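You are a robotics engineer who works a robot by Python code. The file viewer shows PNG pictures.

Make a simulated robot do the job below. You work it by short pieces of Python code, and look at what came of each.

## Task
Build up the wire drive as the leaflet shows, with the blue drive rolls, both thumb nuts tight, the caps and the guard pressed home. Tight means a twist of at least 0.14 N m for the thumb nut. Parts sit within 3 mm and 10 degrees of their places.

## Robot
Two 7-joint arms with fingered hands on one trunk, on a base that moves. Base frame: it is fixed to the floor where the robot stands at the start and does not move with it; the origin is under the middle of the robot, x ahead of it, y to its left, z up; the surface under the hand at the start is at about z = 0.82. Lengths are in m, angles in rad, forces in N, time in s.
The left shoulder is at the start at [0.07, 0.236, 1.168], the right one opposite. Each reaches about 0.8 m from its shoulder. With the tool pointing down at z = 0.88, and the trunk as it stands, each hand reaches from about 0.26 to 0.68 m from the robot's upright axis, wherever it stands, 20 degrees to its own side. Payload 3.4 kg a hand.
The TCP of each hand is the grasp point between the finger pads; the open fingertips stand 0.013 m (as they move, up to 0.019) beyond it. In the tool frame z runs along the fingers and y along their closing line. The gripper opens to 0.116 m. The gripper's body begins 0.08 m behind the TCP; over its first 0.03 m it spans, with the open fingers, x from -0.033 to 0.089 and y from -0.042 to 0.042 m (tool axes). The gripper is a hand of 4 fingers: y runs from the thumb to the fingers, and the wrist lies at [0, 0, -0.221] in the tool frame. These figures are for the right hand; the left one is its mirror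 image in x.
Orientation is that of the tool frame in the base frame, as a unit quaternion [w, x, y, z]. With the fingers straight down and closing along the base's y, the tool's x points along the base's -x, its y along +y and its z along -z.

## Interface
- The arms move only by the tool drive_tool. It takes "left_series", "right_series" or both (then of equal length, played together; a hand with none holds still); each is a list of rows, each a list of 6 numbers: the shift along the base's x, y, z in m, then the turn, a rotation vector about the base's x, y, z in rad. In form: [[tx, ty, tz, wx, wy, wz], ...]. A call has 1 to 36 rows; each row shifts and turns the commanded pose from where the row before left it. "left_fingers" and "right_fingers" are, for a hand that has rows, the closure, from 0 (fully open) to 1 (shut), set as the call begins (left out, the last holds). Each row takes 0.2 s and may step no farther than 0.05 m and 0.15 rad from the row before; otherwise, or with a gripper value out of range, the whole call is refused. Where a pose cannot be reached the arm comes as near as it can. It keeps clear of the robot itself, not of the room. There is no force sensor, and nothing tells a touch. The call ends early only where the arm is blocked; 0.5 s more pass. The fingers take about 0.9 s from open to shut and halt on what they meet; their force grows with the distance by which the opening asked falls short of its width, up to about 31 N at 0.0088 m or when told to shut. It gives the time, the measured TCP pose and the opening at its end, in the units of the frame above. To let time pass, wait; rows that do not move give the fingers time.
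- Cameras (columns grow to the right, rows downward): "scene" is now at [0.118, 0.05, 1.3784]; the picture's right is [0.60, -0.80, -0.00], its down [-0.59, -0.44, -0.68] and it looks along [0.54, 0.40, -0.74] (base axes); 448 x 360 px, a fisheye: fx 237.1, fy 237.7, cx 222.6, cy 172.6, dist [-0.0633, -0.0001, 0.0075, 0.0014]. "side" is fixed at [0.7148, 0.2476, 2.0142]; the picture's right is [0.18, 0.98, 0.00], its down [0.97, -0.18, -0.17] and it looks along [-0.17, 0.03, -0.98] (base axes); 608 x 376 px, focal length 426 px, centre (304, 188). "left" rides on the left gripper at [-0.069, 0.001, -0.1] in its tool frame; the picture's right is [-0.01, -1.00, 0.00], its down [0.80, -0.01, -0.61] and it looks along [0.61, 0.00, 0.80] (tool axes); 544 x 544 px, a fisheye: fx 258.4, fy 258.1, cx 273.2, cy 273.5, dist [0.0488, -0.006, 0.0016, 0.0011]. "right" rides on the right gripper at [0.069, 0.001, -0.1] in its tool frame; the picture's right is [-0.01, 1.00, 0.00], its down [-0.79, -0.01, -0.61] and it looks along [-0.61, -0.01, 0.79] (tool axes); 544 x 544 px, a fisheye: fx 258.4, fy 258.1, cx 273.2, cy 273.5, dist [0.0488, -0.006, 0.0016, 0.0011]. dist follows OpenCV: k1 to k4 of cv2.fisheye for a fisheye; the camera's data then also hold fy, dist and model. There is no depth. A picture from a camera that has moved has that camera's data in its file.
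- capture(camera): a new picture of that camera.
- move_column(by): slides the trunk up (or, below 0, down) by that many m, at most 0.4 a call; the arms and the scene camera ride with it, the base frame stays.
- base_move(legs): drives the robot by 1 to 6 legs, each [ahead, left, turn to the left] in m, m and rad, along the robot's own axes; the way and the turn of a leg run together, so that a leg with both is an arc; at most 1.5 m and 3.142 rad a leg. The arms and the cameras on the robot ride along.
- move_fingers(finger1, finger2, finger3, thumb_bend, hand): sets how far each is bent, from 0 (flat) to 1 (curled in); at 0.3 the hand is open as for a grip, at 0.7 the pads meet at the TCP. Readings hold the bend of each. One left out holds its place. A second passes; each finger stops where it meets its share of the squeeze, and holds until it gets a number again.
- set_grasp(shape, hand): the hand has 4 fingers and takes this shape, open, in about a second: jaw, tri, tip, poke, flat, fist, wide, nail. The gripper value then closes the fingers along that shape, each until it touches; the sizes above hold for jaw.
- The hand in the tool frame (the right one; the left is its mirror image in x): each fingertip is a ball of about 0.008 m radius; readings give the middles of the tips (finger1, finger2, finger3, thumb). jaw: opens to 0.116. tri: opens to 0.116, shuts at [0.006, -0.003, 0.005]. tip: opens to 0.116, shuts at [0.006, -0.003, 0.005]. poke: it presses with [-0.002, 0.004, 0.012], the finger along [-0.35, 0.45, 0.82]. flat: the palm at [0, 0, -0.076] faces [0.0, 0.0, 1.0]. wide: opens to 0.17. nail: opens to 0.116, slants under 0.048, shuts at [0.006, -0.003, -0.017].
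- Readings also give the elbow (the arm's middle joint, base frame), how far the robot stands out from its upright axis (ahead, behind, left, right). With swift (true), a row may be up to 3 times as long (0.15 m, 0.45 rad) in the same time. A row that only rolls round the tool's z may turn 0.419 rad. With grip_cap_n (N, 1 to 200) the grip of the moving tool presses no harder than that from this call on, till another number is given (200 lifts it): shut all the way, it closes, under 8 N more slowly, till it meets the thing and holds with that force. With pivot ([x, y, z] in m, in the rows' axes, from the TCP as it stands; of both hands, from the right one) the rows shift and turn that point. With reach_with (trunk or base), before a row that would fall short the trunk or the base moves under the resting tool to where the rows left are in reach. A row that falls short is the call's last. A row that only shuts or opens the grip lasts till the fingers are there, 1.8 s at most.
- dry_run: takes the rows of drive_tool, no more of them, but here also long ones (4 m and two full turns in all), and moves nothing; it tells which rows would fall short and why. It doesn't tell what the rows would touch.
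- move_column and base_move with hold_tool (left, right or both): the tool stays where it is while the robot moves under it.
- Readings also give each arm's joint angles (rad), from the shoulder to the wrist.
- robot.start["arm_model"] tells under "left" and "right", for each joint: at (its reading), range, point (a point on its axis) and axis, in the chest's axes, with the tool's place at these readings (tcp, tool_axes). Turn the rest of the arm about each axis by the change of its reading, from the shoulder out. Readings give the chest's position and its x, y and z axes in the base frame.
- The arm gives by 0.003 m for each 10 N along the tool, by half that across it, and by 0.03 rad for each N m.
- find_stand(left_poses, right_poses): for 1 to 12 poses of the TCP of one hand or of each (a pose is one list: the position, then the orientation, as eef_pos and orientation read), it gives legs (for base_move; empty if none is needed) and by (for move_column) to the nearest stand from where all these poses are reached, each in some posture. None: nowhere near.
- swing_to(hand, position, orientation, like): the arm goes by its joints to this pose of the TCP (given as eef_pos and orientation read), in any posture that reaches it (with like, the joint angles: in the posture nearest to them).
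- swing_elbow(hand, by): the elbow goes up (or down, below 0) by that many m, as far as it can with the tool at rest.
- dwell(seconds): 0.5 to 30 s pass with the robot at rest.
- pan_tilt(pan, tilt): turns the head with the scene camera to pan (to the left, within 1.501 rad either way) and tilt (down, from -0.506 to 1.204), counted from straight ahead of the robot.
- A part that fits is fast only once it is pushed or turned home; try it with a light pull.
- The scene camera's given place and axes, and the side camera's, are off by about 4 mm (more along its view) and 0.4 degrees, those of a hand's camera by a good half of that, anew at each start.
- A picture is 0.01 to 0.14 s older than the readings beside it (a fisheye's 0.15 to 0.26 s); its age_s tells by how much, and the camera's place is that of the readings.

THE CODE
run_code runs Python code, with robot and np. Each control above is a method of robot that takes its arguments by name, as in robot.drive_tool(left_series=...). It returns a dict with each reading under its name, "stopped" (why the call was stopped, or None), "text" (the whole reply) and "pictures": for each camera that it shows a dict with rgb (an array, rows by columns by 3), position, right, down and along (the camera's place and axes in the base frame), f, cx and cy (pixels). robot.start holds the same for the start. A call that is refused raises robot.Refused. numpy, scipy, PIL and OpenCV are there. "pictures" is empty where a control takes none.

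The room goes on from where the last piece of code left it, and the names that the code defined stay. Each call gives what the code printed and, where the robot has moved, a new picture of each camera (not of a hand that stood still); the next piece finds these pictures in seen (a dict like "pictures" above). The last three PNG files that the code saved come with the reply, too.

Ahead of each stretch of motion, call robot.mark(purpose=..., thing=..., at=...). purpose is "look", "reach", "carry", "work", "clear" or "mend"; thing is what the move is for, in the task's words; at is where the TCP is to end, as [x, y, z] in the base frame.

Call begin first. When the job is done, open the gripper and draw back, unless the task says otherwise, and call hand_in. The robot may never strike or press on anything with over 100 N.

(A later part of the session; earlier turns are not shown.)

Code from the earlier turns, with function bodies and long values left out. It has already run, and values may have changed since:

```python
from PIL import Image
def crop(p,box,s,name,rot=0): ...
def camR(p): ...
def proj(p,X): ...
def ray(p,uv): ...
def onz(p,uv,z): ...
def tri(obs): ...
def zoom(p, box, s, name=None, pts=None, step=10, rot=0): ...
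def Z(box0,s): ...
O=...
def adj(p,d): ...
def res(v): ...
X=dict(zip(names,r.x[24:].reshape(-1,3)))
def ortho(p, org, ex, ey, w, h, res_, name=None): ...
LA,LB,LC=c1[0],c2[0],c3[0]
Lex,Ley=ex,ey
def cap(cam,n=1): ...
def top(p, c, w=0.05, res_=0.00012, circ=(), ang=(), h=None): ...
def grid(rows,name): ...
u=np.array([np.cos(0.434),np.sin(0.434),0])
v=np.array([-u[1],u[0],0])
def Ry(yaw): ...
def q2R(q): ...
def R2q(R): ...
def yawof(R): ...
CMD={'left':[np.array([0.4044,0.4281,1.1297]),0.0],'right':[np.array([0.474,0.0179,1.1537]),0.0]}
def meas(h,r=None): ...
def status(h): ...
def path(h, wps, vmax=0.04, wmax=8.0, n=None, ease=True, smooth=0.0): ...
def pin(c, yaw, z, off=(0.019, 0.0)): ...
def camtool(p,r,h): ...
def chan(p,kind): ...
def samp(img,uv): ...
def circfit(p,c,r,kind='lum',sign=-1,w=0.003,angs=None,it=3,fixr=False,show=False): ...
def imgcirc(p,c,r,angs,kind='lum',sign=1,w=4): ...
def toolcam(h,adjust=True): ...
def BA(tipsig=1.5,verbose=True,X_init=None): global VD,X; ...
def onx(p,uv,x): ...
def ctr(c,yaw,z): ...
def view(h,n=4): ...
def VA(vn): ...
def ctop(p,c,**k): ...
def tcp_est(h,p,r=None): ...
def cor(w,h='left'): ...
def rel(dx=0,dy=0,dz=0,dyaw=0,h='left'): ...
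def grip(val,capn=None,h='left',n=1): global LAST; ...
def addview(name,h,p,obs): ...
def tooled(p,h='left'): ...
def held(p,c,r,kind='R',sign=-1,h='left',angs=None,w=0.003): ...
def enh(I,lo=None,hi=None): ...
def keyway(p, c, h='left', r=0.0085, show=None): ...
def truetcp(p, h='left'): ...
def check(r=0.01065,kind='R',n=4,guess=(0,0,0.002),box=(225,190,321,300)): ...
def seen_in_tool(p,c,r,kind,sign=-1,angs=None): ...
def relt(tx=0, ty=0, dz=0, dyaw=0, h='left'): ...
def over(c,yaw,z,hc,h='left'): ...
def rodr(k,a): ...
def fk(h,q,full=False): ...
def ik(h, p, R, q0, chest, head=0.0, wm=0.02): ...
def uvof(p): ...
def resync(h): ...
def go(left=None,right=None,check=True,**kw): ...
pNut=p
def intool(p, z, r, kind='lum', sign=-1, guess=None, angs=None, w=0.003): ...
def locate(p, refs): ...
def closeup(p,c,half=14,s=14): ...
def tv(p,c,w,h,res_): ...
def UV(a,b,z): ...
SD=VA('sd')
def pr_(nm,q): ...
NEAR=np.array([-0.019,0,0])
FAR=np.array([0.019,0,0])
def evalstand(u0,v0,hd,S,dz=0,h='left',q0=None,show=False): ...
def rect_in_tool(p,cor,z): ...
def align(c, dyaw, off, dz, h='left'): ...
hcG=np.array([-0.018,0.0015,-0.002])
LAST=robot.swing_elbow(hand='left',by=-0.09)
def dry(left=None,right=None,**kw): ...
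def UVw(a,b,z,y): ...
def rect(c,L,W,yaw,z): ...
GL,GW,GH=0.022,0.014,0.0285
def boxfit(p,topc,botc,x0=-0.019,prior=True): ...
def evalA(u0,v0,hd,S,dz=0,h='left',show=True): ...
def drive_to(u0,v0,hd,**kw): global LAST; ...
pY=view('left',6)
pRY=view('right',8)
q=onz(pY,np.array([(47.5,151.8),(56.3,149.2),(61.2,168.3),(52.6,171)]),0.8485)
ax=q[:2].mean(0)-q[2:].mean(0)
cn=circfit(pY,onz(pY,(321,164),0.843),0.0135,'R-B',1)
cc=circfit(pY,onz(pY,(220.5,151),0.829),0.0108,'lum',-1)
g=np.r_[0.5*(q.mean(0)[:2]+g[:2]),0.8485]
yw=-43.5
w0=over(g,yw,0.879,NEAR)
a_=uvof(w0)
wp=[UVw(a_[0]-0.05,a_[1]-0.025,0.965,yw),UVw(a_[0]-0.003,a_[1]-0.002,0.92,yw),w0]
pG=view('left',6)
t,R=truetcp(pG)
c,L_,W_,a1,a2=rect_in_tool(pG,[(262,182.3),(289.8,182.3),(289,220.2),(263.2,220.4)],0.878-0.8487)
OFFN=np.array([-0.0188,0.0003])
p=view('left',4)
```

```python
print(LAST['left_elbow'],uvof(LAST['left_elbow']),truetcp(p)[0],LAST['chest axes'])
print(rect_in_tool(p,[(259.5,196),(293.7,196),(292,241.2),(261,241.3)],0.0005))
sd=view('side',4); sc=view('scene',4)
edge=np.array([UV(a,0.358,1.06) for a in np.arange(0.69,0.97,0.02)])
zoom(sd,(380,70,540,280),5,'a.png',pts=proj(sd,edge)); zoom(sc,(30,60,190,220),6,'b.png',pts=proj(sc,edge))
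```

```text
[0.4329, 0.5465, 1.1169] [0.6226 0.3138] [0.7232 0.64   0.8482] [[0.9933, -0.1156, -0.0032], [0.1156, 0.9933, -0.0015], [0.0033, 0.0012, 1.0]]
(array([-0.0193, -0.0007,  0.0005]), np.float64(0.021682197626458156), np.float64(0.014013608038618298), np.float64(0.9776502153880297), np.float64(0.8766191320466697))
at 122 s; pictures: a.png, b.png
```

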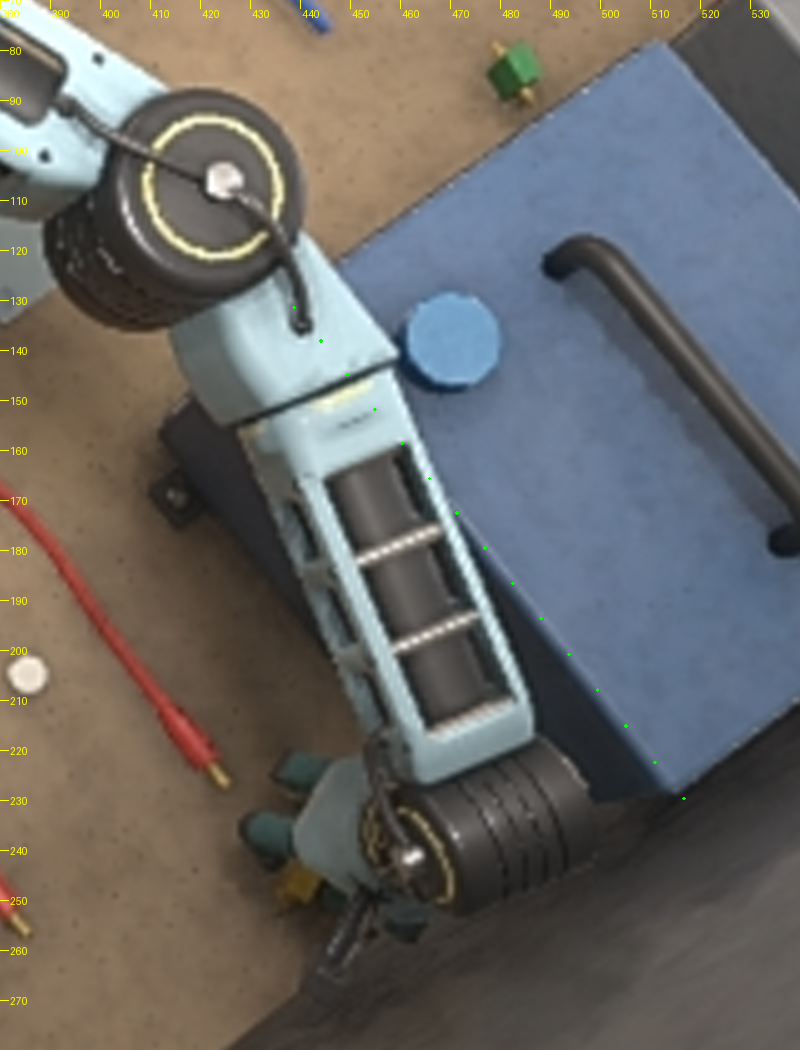

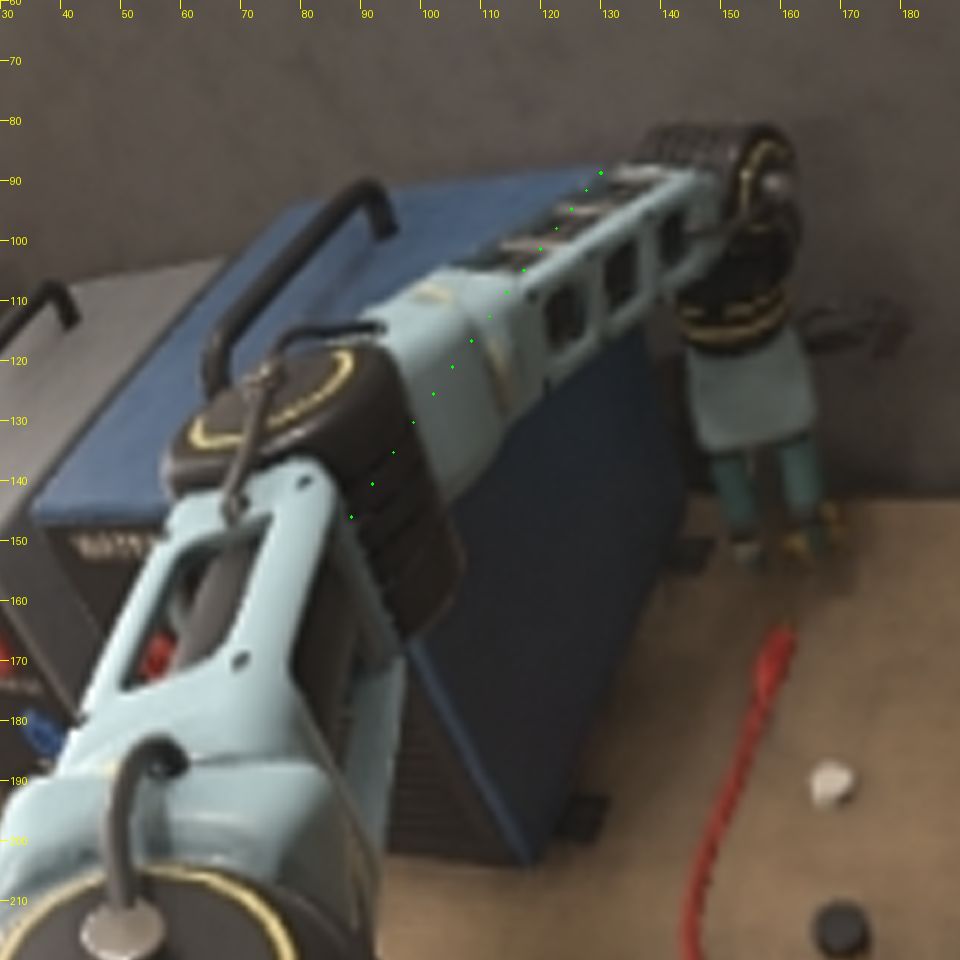

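```python
go(left=[relt(-0.0003,-0.0009,-0.0025)],n=2,ease=False)
grip(1.0,14)
p=view('left',2); print(truetcp(p)[0]); a=enh(zoom(p,(215,150,335,300),6,step=10))
robot.mark(purpose='carry',thing='yellow wire guide',at=list(over(X['G1'],-65,0.92,NEAR)[:3]))
d_=-0.006*u-0.004*v
go(left=[rel(0,0,0.012),rel(d_[0],d_[1],0.05)],vmax=0.012)
pH=view('left',4); b=enh(zoom(pH,(215,150,335,300),6,step=10)); grid([[a,b]],'a.png')
```

```text
left t 122.7 pos [0.724  0.6403 0.846 ] err mm [3.4 0.4 0.5] yaw -42.9 (cmd -42.7) tilt [-0.3 -0.1] w 0.0247 stopped None
   tips [[-0.0191, 0.0202, 0.005], [0.0189, 0.0192, 0.0055], [0.0188, -0.0202, 0.0052], [-0.019, -0.0198, 0.0049]] bend [0.61, 0.62, 0.62, 0.61] q [1.147, 1.103, -1.208, 0.801, -1.691, 1.431, -2.531] chest z 1.1677
left t 124.2 pos [0.7238 0.6404 0.8455] err mm [3.2 0.5 0. ] yaw -42.9 (cmd -42.7) tilt [-0.3 -0.1] w 0.0053 stopped None
   tips [[-0.0186, 0.0142, 0.0039], [0.0197, 0.0037, 0.0042], [0.0188, -0.0055, 0.0043], [-0.0187, -0.0105, 0.0051]] bend [0.66, 0.72, 0.71, 0.67] q [1.145, 1.105, -1.208, 0.803, -1.691, 1.429, -2.531] chest z 1.1677
[0.7239 0.6395 0.8457]
left t 126.1 pos [0.7195 0.633  0.8944] err mm [ 2.6 -0.8 -1.1] yaw -42.9 (cmd -42.7) tilt [-0.3 -0.1] w 0.0053 stopped None
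   tips [[-0.0186, 0.0142, 0.0039], [0.0197, 0.0037, 0.0042], [0.0188, -0.0055, 0.0043], [-0.0187, -0.0105, 0.0051]] bend [0.66, 0.72, 0.71, 0.67] q [1.215, 1.182, -1.189, 0.942, -1.709, 1.538, -2.466] chest z 1.1677
at 126 s; pictures: scene, left, side, a.png
```

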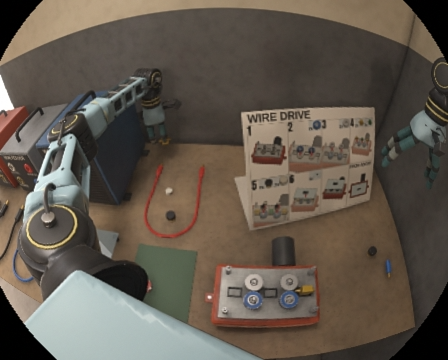

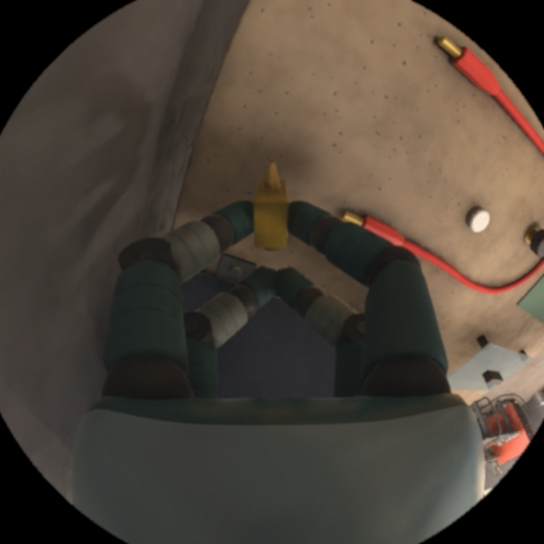

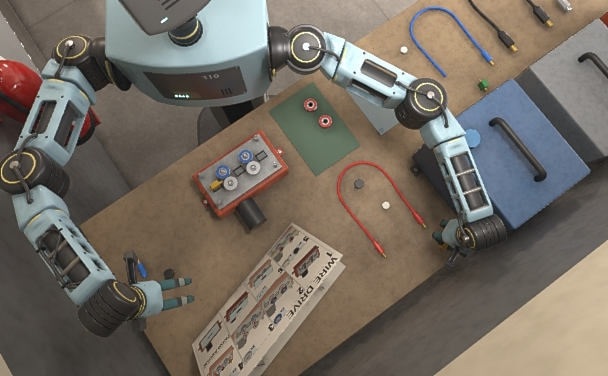

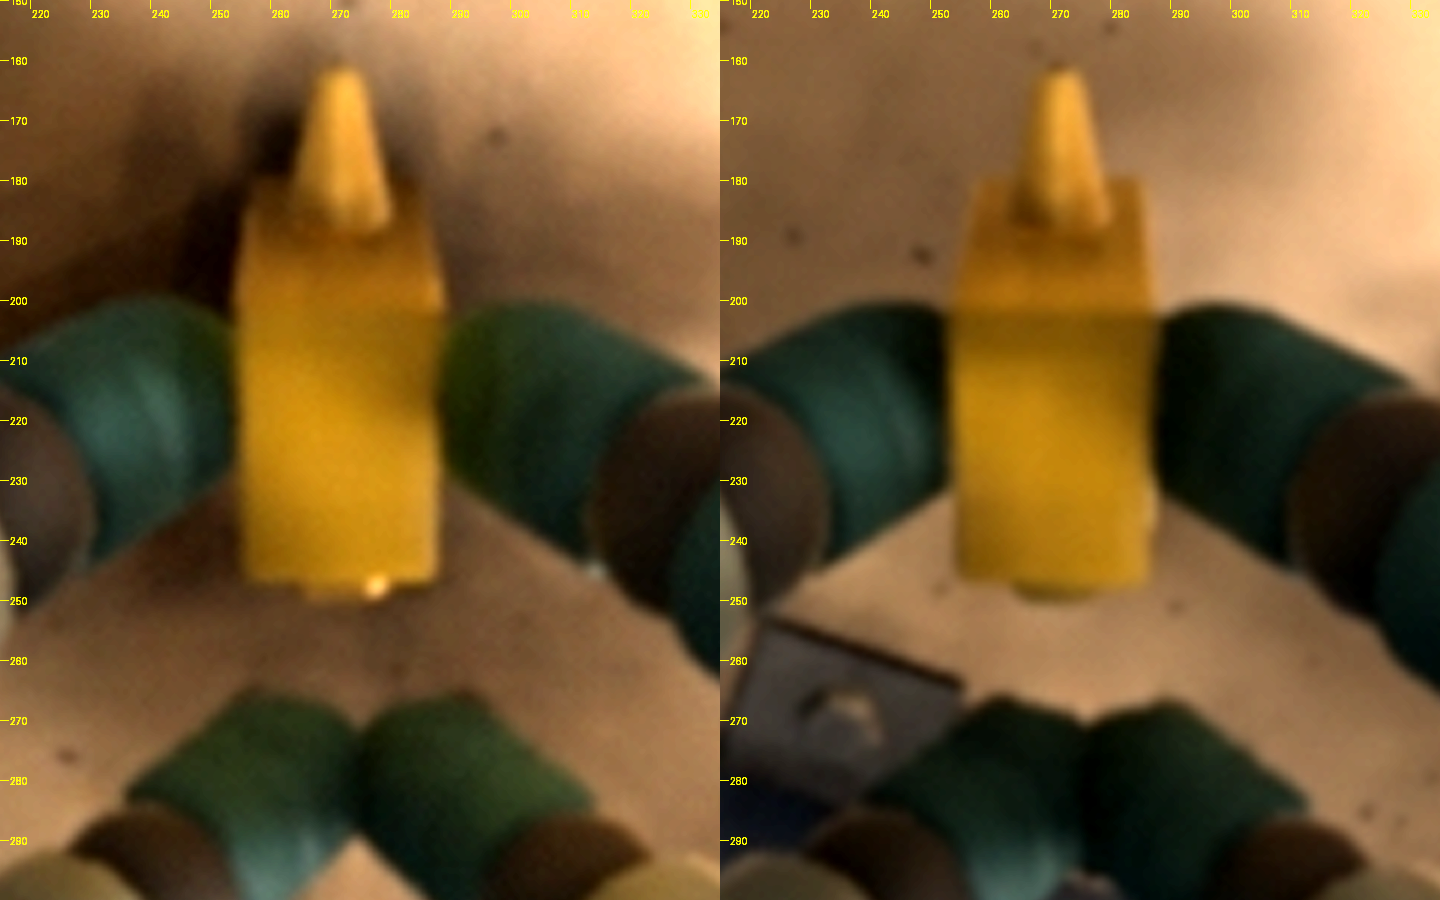

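```python
go(left=[UVw(0.88,0.24,0.965,-44),UVw(0.72,0.16,0.982,-52),UVw(0.62,0.11,0.982,-57)],vmax=0.035,smooth=1.2); print(uvof(LAST['left_elbow']),LAST['left_elbow'][2])
drive_to(0.10,0.07,0.0,hold_tool='left')
```

```text
left t 129.3 pos [0.5181 0.3603 0.9804] err mm [ 1.8 -0.2 -1.6] yaw -57.1 (cmd -57.0) tilt [ 0.  -0.2] w 0.0053 stopped None
   tips [[-0.0186, 0.0142, 0.0039], [0.0197, 0.0037, 0.0042], [0.0188, -0.0055, 0.0043], [-0.0196, -0.0097, 0.0038]] bend [0.66, 0.72, 0.71, 0.67] q [1.201, 1.564, -1.056, 2.457, -1.461, 1.662, -1.553] chest z 1.1694
[0.5531 0.4058] 1.1714
[-0.11332080013298841, -0.004170514419012256, 0.117] [0.0608, 0.1097, 0.005] [0.1013 0.074 ] None
left t 132.5 pos [0.5182 0.3615 0.9807] err mm [0. 0. 0.] yaw -56.6 (cmd -56.6) tilt [-0.5  0.1] w 0.0053 stopped None
   tips [[-0.0187, 0.0127, 0.0037], [0.0197, 0.0037, 0.0042], [0.0188, -0.0055, 0.0043], [-0.0194, -0.0112, 0.0041]] bend [0.67, 0.72, 0.71, 0.67] q [1.33, 1.0, -1.183, 1.878, -1.639, 1.789, -1.719] chest z 1.1714
right [ 0.5724 -0.2588] elbows [0.5034 0.3858] 1.1437 [ 0.2841 -0.3223]
at 133 s; pictures: scene, right, left, side
```

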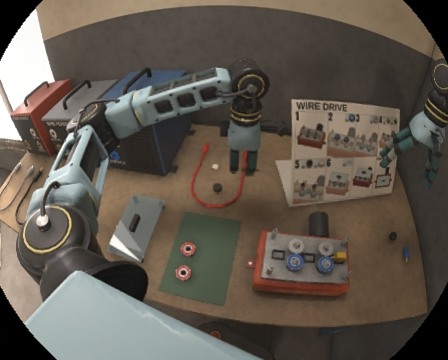

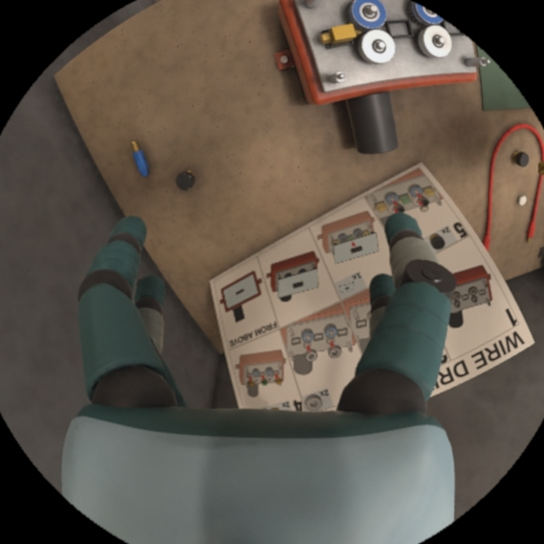

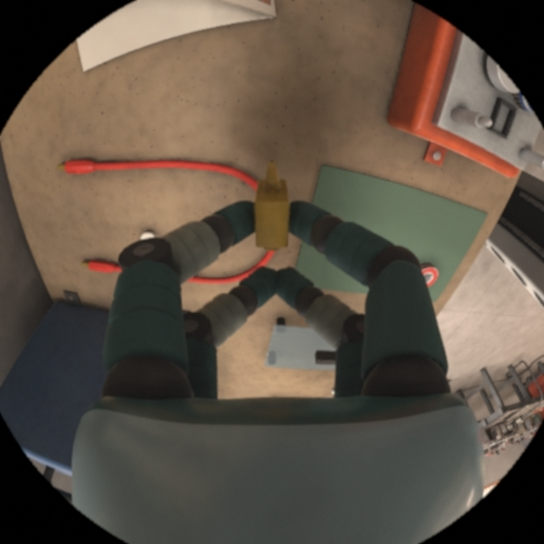

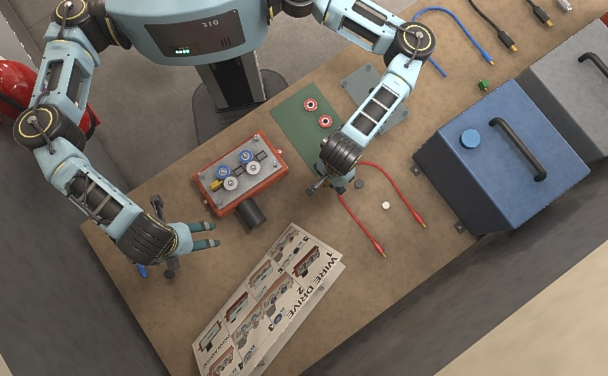

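```python
import inspect
pl=view('left'); ps=cap('side',4); pc=cap('scene',4)
Image.fromarray(np.asarray(pl['rgb'])).resize((1088,1088),Image.BICUBIC).save('l.png')
Image.fromarray(np.asarray(ps['rgb'])).resize((1216,752),Image.BICUBIC).save('s.png')
Image.fromarray(np.asarray(pc['rgb'])).resize((1120,900),Image.BICUBIC).save('c.png')
status('left'); status('right')
```

```text
left t 132.5 pos [0.5182 0.3615 0.9807] err mm [0. 0. 0.] yaw -56.6 (cmd -56.6) tilt [-0.5  0.1] w 0.0053 stopped None
   tips [[-0.0187, 0.0127, 0.0037], [0.0197, 0.0037, 0.0042], [0.0188, -0.0055, 0.0043], [-0.0194, -0.0112, 0.0041]] bend [0.67, 0.72, 0.71, 0.67] q [1.33, 1.0, -1.183, 1.878, -1.639, 1.789, -1.719] chest z 1.1714
right t 132.5 pos [0.6282 0.0059 1.1015] err mm [0. 0. 0.] yaw 7.2 (cmd 7.2) tilt [-0.1 -0. ] w 0.1158 stopped None
   tips [[0.0187, 0.0661, 0.0054], [-0.0191, 0.066, 0.0056], [-0.0197, -0.0661, 0.0044], [0.0184, -0.066, 0.0049]] bend [0.3, 0.3, 0.3, 0.3] q [1.836, 0.283, -1.503, 1.004, 1.712, -1.826, -0.944] chest z 1.1714
at 133 s; pictures: l.png, s.png, c.png
```

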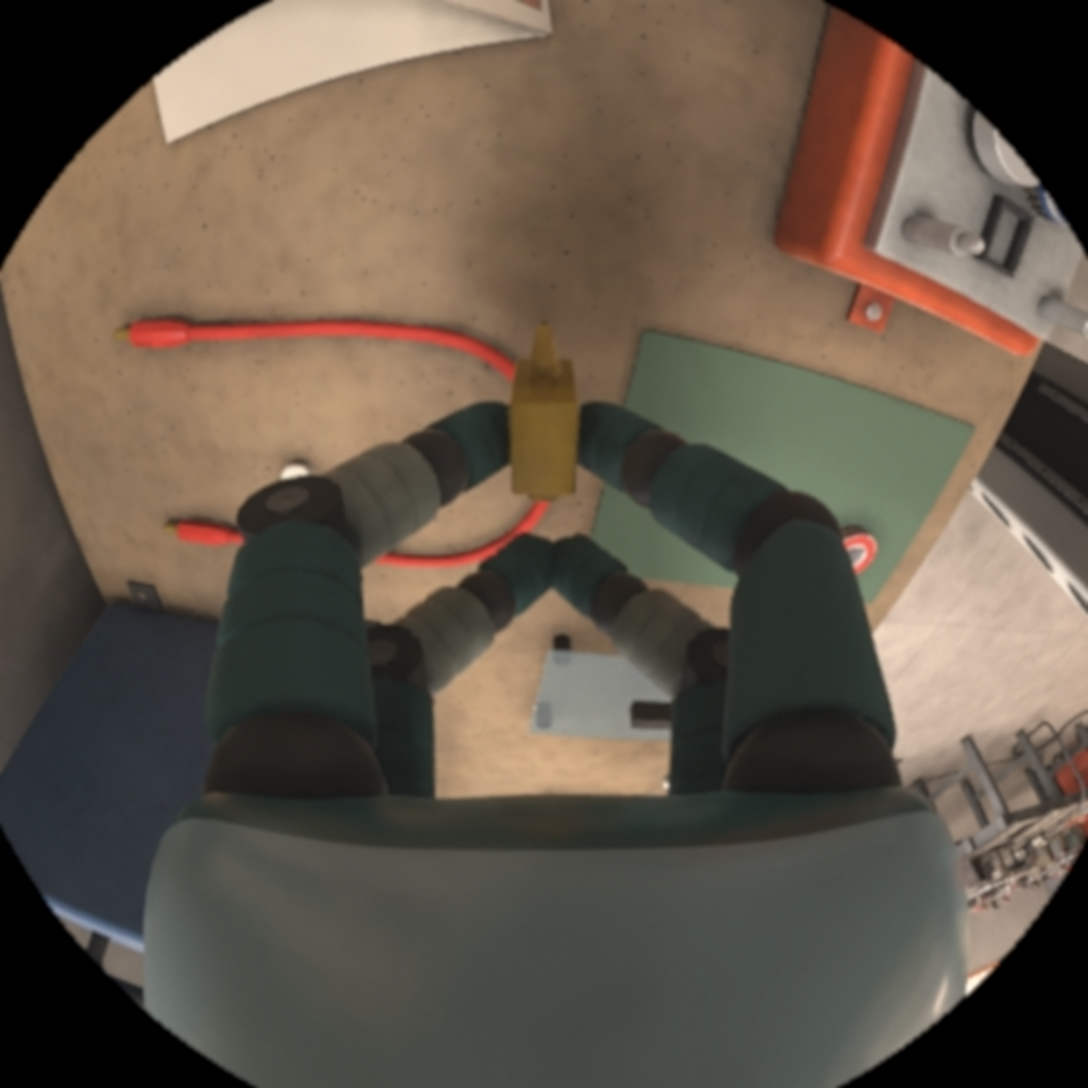

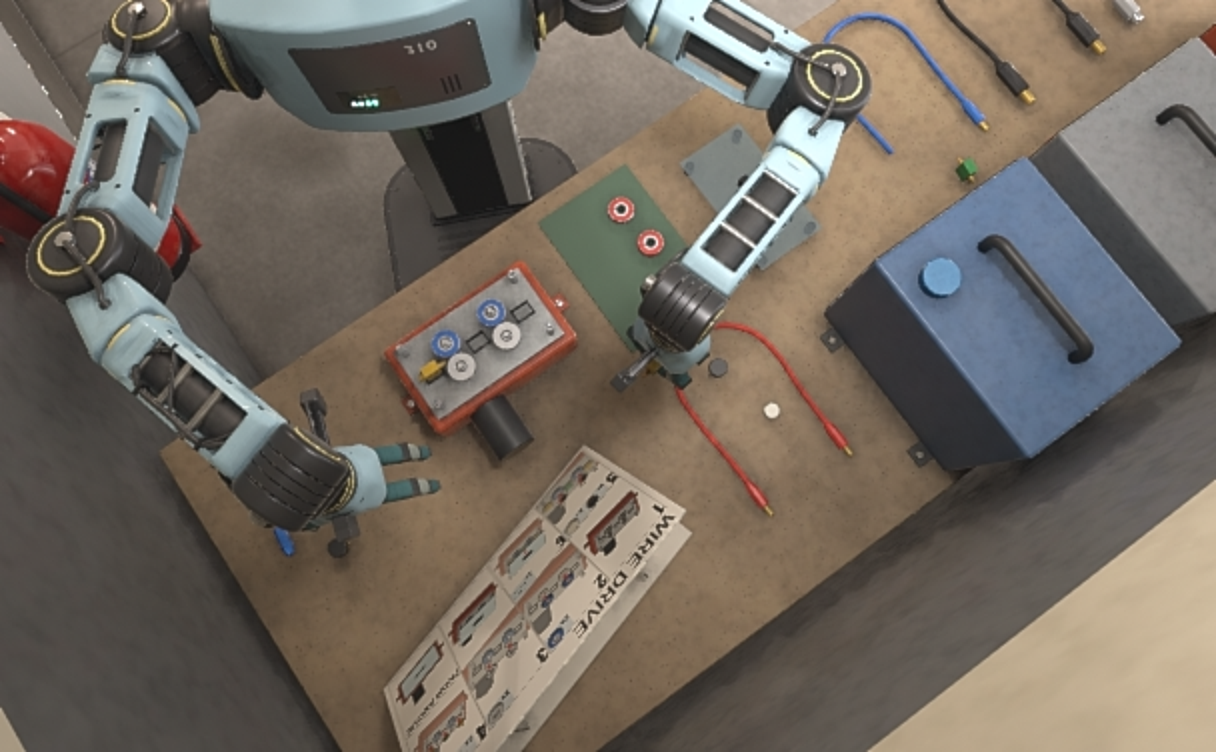

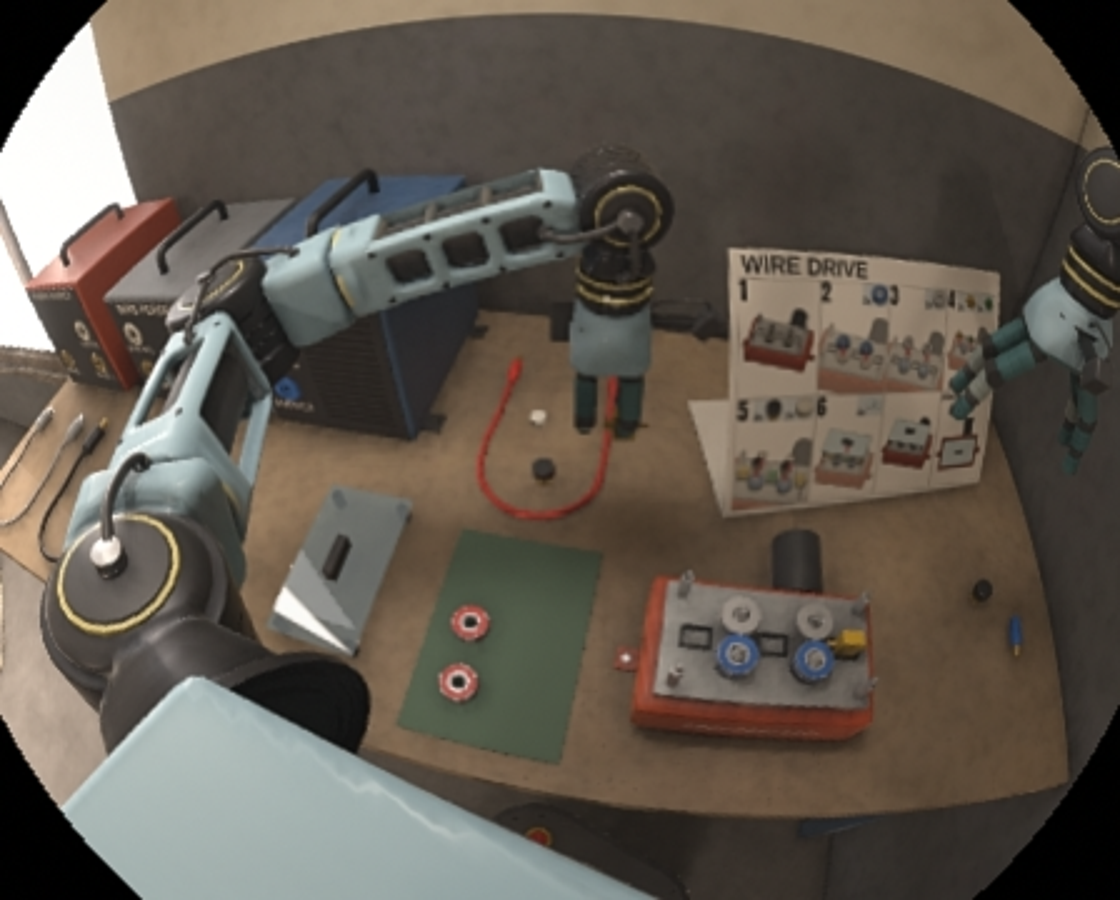

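```python
w=over(X['G1'],-65,0.948,hcG); print(w, uvof(w), uvof(CMD['left'][0]))
print(dry([(w[0]+0.01,w[1]+0.02,0.978,-64),w]))
```

```text
(np.float64(0.40480113789229494), np.float64(0.20517596699001994), 0.948, -65) [0.4535 0.0159] [0.6222 0.1101]
every row is in reach
at 133 s; pictures: scene, side
```

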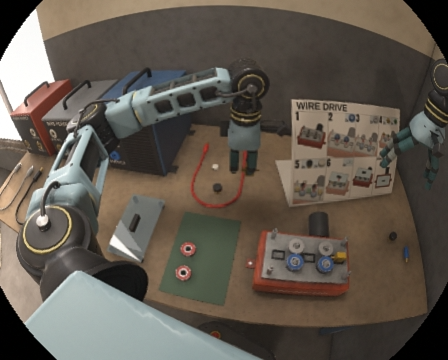

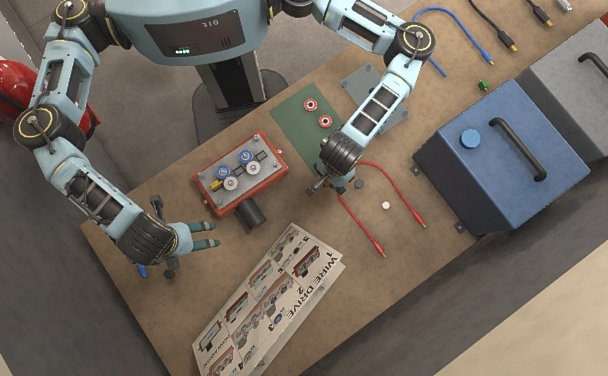

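```python
robot.mark(purpose='carry',thing='yellow wire guide',at=[float(w[0]),float(w[1]),0.920])
go(left=[(w[0]+0.012,w[1]+0.018,0.976,-64),w])
pl=view('left')
print(truetcp(pl)[0])
pts=np.r_[proj(pl,rect(X['G1'],0.029,0.021,115,0.8985))]
zoom(pl,(200,100,350,290),6,'z.png',pts=pts)
```

```text
left t 135.4 pos [0.4044 0.2045 0.9472] err mm [-0.4 -0.7 -0.8] yaw -65.3 (cmd -65.0) tilt [-0.3 -0.1] w 0.0052 stopped None
   tips [[-0.0187, 0.0127, 0.0037], [0.0197, 0.0037, 0.0042], [0.0188, -0.0055, 0.0043], [-0.0194, -0.0112, 0.0041]] bend [0.67, 0.72, 0.71, 0.67] q [1.337, 0.7, -1.353, 2.225, -1.672, 1.73, -1.215] chest z 1.1705
[0.4045 0.2051 0.946 ]
at 135 s; pictures: scene, left, side, z.png
```

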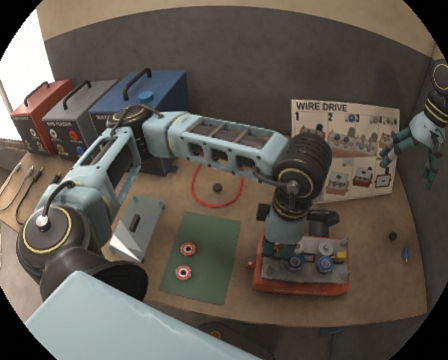

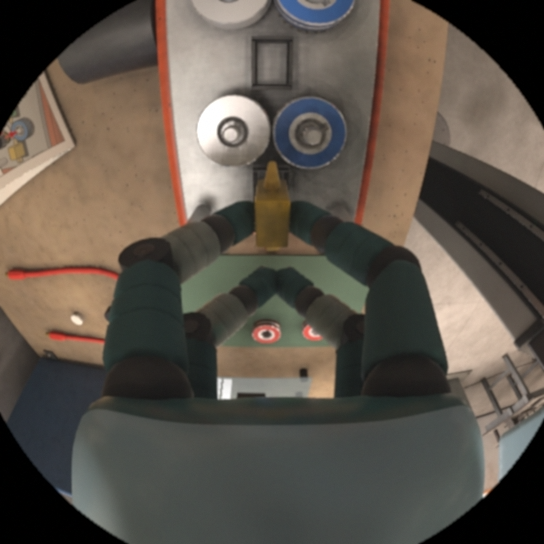

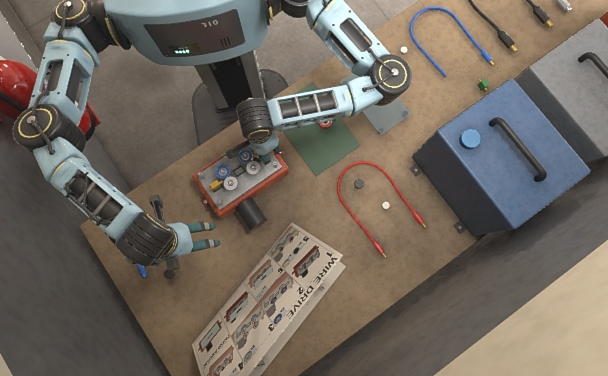

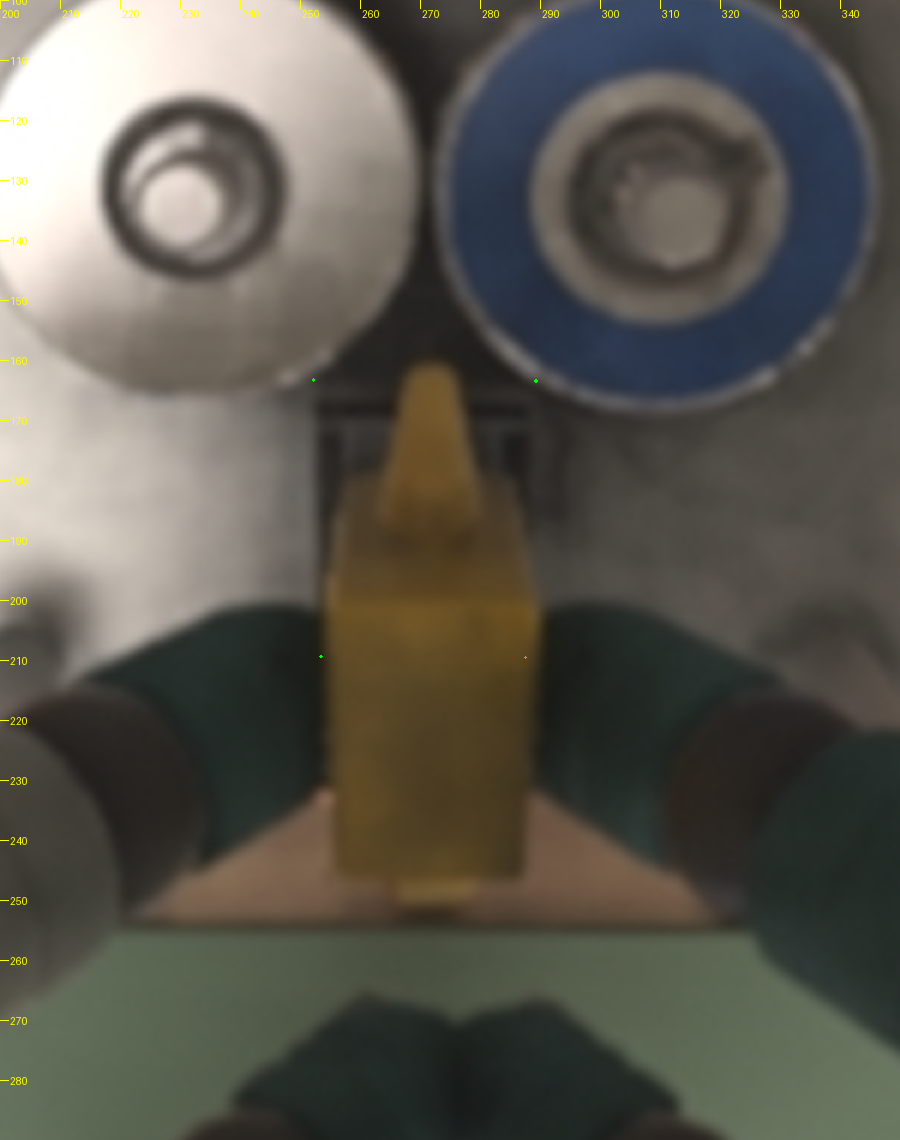

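```python
d=locate(pl,[('S1',None)])
t,b,Rg=boxfit(pl,[(254.6,200),(290.1,200),(287.7,246.5),(255.7,246.5)],[(257.4,179.2),(285.6,179.2)])
pl2=dict(pl); pl2['position']=np.asarray(pl['position'])+d
T,R=truetcp(pl2); bw=T+R.apply(b); print('bottom',bw,'off mm',(bw-X['G1'])[:2]*1e3,'uv',uvof(bw-X['G1'])*1e3, 'yaw',yawof(R*Rg))
pts=np.r_[proj(pl2,rect(X['G1'],0.029,0.021,115,0.8985)),proj(pl2,rect(X['G2'],0.029,0.021,115,0.8985))]
Image.fromarray(enh(zoom(pl2,(230,25,320,215),7,pts=pts),10,140)).save('z.png')
```

```text
S1 shift [ 0.7812 -1.7722] r 0.01058 e 0.040
top [-0.0187  0.0012 -0.0031] rot deg [-0.9 -0.1  0. ] rms px 0.13
bottom [0.4145 0.187  0.9205] off mm [ 0.7741 -2.508 ] uv [-0.3523 -2.601 ] yaw -65.20180585958504
at 135 s; pictures: z.png
```

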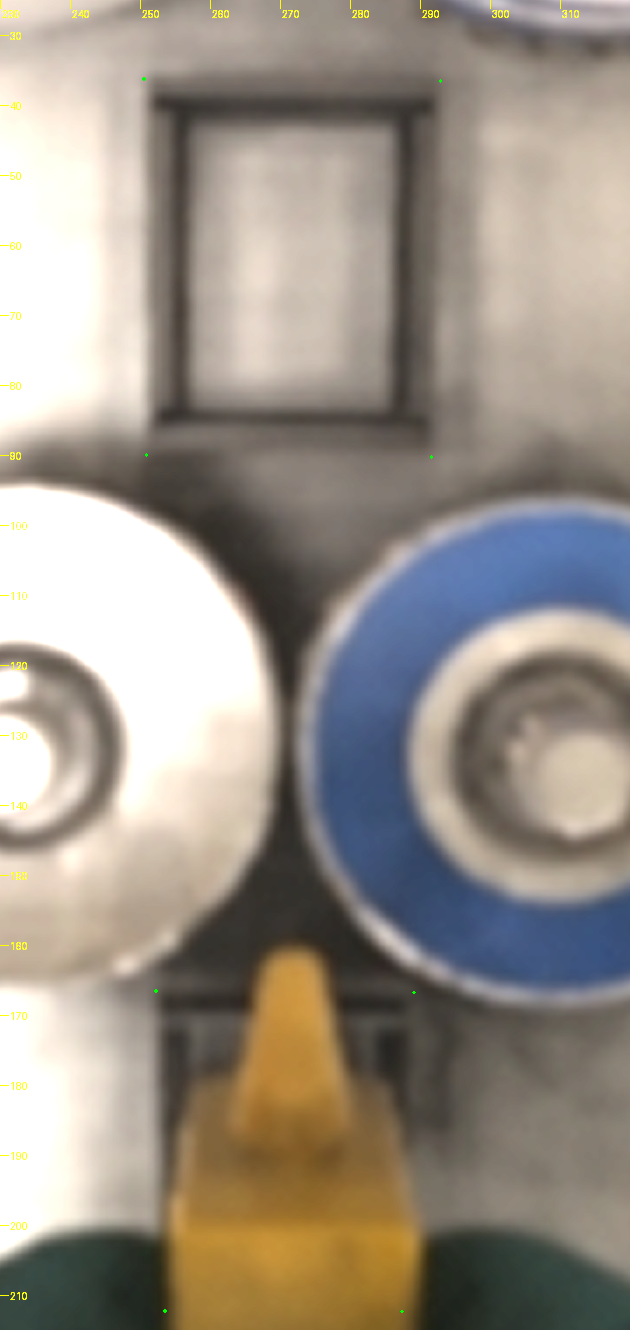

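```python
e=X['G1']-bw
go(left=[rel(e[0],e[1],-0.008,0.2),rel(e[0],e[1],-0.019,0.2)],vmax=0.01)
pl=view('left')
d=locate(pl,[('S1',None)])
pl2=dict(pl); pl2['position']=np.asarray(pl['position'])+d
T,R=truetcp(pl2); bw=T+R.apply(b); print('bottom',bw,'uv',uvof(bw-X['G1'])*1e3, 'yaw',yawof(R*Rg))
pts=np.r_[proj(pl2,rect(X['G1'],0.029,0.021,115,0.8985)),proj(pl2,rect(X['G2'],0.029,0.021,115,0.8985))]
Image.fromarray(enh(zoom(pl2,(230,120,320,260),8,pts=pts),10,140)).save('z.png')
```

```text
left t 136.8 pos [0.4041 0.2077 0.9293] err mm [0.1 0.  0.3] yaw -64.7 (cmd -64.8) tilt [-0.4 -0.2] w 0.0052 stopped None
   tips [[-0.0187, 0.0127, 0.0037], [0.0197, 0.0037, 0.0042], [0.0188, -0.0055, 0.0043], [-0.0194, -0.0112, 0.0041]] bend [0.67, 0.72, 0.71, 0.67] q [1.302, 0.719, -1.384, 2.232, -1.723, 1.698, -1.22] chest z 1.1705
S1 shift [ 1.5051 -1.1374] r 0.01075 e 0.038
bottom [0.4142 0.1915 0.9039] uv [1.2027 1.6311] yaw -64.64671857045634
at 137 s; pictures: scene, left, side, z.png
```

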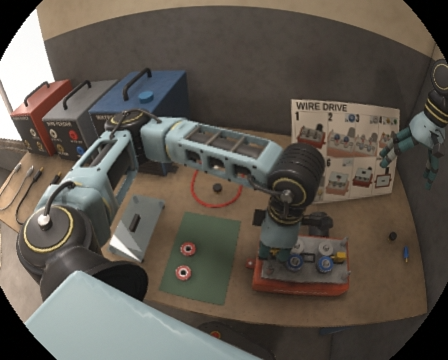

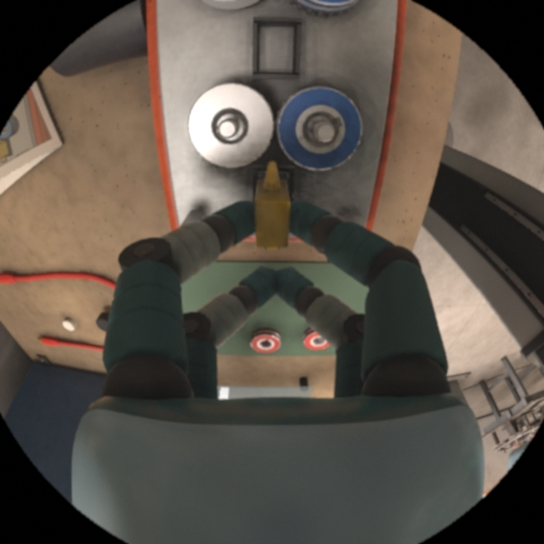

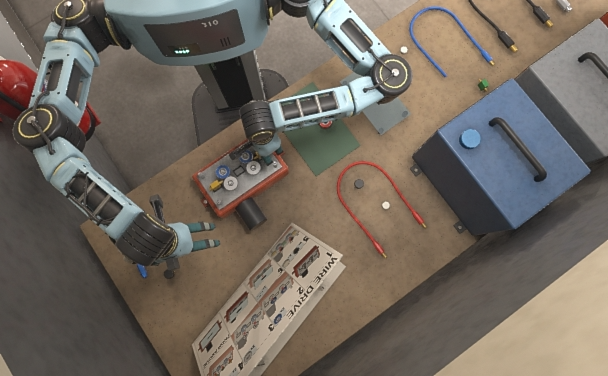

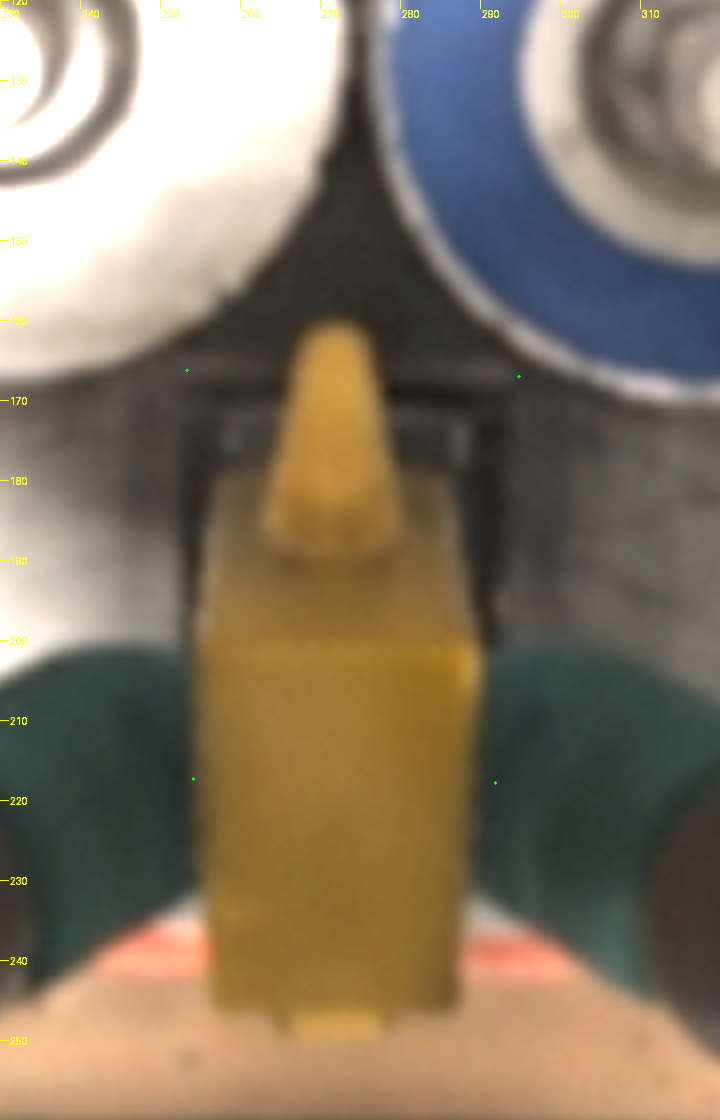

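```python
e=(X['G1']-bw)*0.85
go(left=[rel(e[0],e[1],-0.003,-0.2),rel(e[0],e[1],-0.0095,-0.2)],vmax=0.004)
pl=view('left')
d=locate(pl,[('S1',None)])
pl2=dict(pl); pl2['position']=np.asarray(pl['position'])+d
T,R=truetcp(pl2); bw=T+R.apply(b); print('bottom',bw,'uv',uvof(bw-X['G1'])*1e3, 'yaw',yawof(R*Rg))
pts=np.r_[proj(pl2,rect(X['G1'],0.029,0.021,115,0.8985)),proj(pl2,rect(X['G1'],GL,GW,115,0.9235))]
Image.fromarray(enh(zoom(pl2,(230,120,320,260),8,pts=pts),10,140)).save('z.png')
```

```text
left t 138.1 pos [0.4039 0.2069 0.9201] err mm [0.2 0.9 0.6] yaw -64.7 (cmd -65.0) tilt [-0.4 -0.2] w 0.0052 stopped None
   tips [[-0.0187, 0.0127, 0.0037], [0.0197, 0.0037, 0.0042], [0.0188, -0.0055, 0.0043], [-0.0194, -0.0112, 0.0041]] bend [0.67, 0.72, 0.71, 0.67] q [1.286, 0.716, -1.401, 2.229, -1.749, 1.684, -1.22] chest z 1.1705
S1 shift [1.2282 0.0408] r 0.01066 e 0.039
bottom [0.4137 0.1898 0.8949] uv [0.1146 0.3107] yaw -64.66063358103344
at 138 s; pictures: scene, left, side, z.png
```

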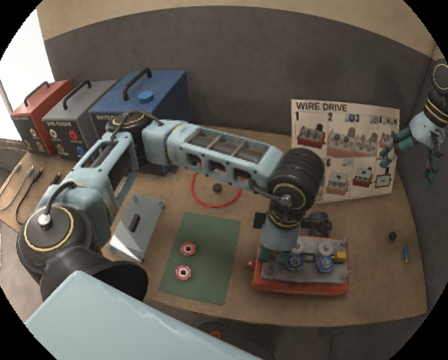

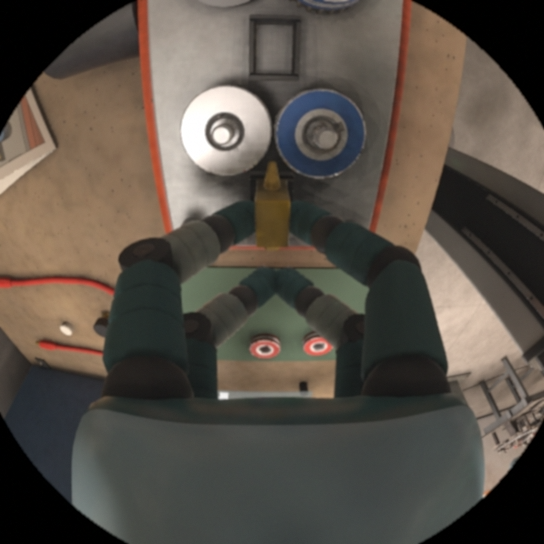

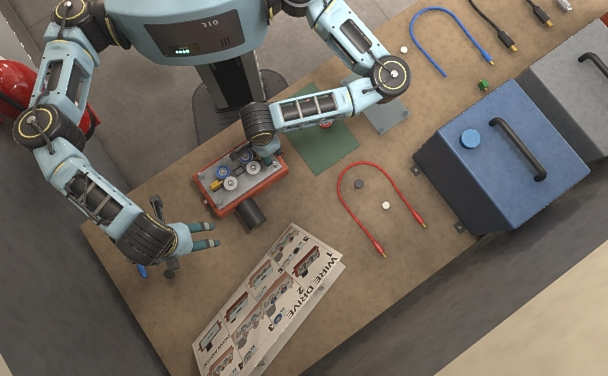

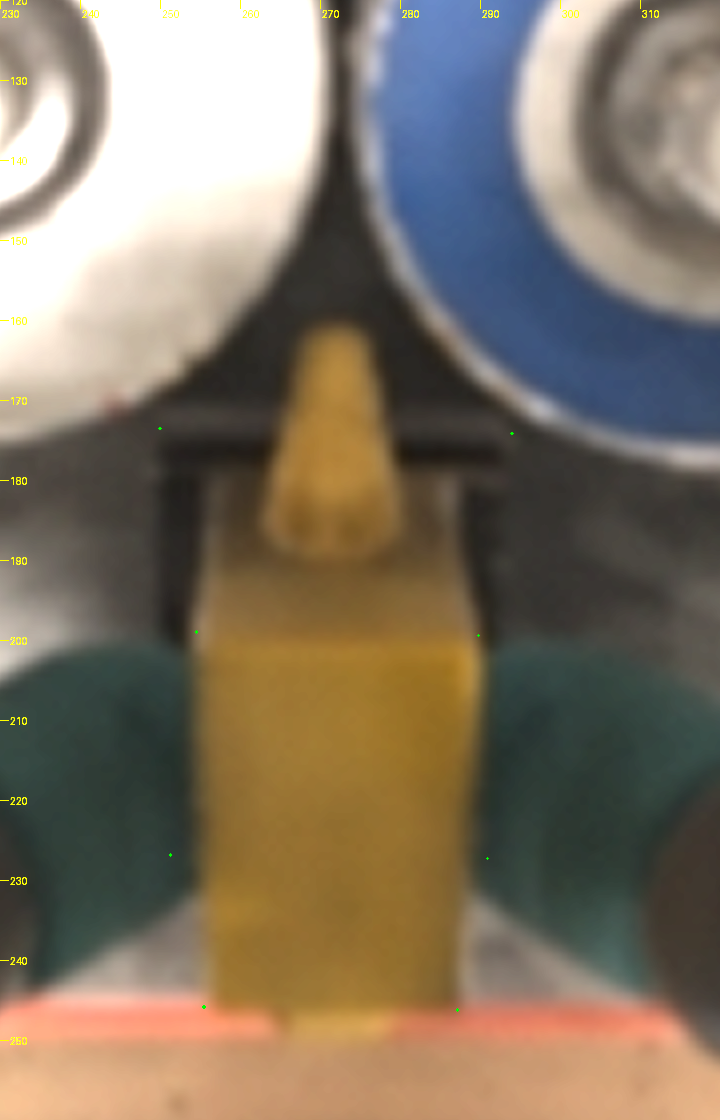

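```python
ps=cap('side',6); sd=dict(SD); sd['rgb']=ps['rgb']; sd['f32']=ps['f32']
GR=np.array([0.3030,0.8633,0.849])
A=top(sd,[GR[0],GR[1],0.849],0.24,0.0004,circ=(0.02,0.066),ang=(15.5,105.5,285.5))
B=top(sd,[GR[0],GR[1],0.825],0.24,0.0004,circ=(0.02,0.066),ang=(15.5,105.5,285.5))
grid([[A,B]],'z.png')
wg=over(GR,195.5,0.895,FAR); print(wg,uvof(wg))
p0=CMD['left'][0]
W=[(p0[0],p0[1],0.945,-65),(p0[0]-0.003,p0[1]+0.02,0.975,-55),UVw(0.47,0.2,0.985,20),UVw(0.50,0.45,0.975,120),UVw(0.56,0.62,0.94,188),wg]
print(dry(W))
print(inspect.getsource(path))
```

```text
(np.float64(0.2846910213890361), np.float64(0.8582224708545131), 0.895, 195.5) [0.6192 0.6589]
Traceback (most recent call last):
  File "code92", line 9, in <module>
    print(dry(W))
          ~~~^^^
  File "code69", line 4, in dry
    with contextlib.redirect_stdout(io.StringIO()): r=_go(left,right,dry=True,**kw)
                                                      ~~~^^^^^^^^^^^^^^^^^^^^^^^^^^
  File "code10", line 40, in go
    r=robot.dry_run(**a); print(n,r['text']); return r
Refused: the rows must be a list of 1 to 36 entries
at 138 s; pictures: z.png
```

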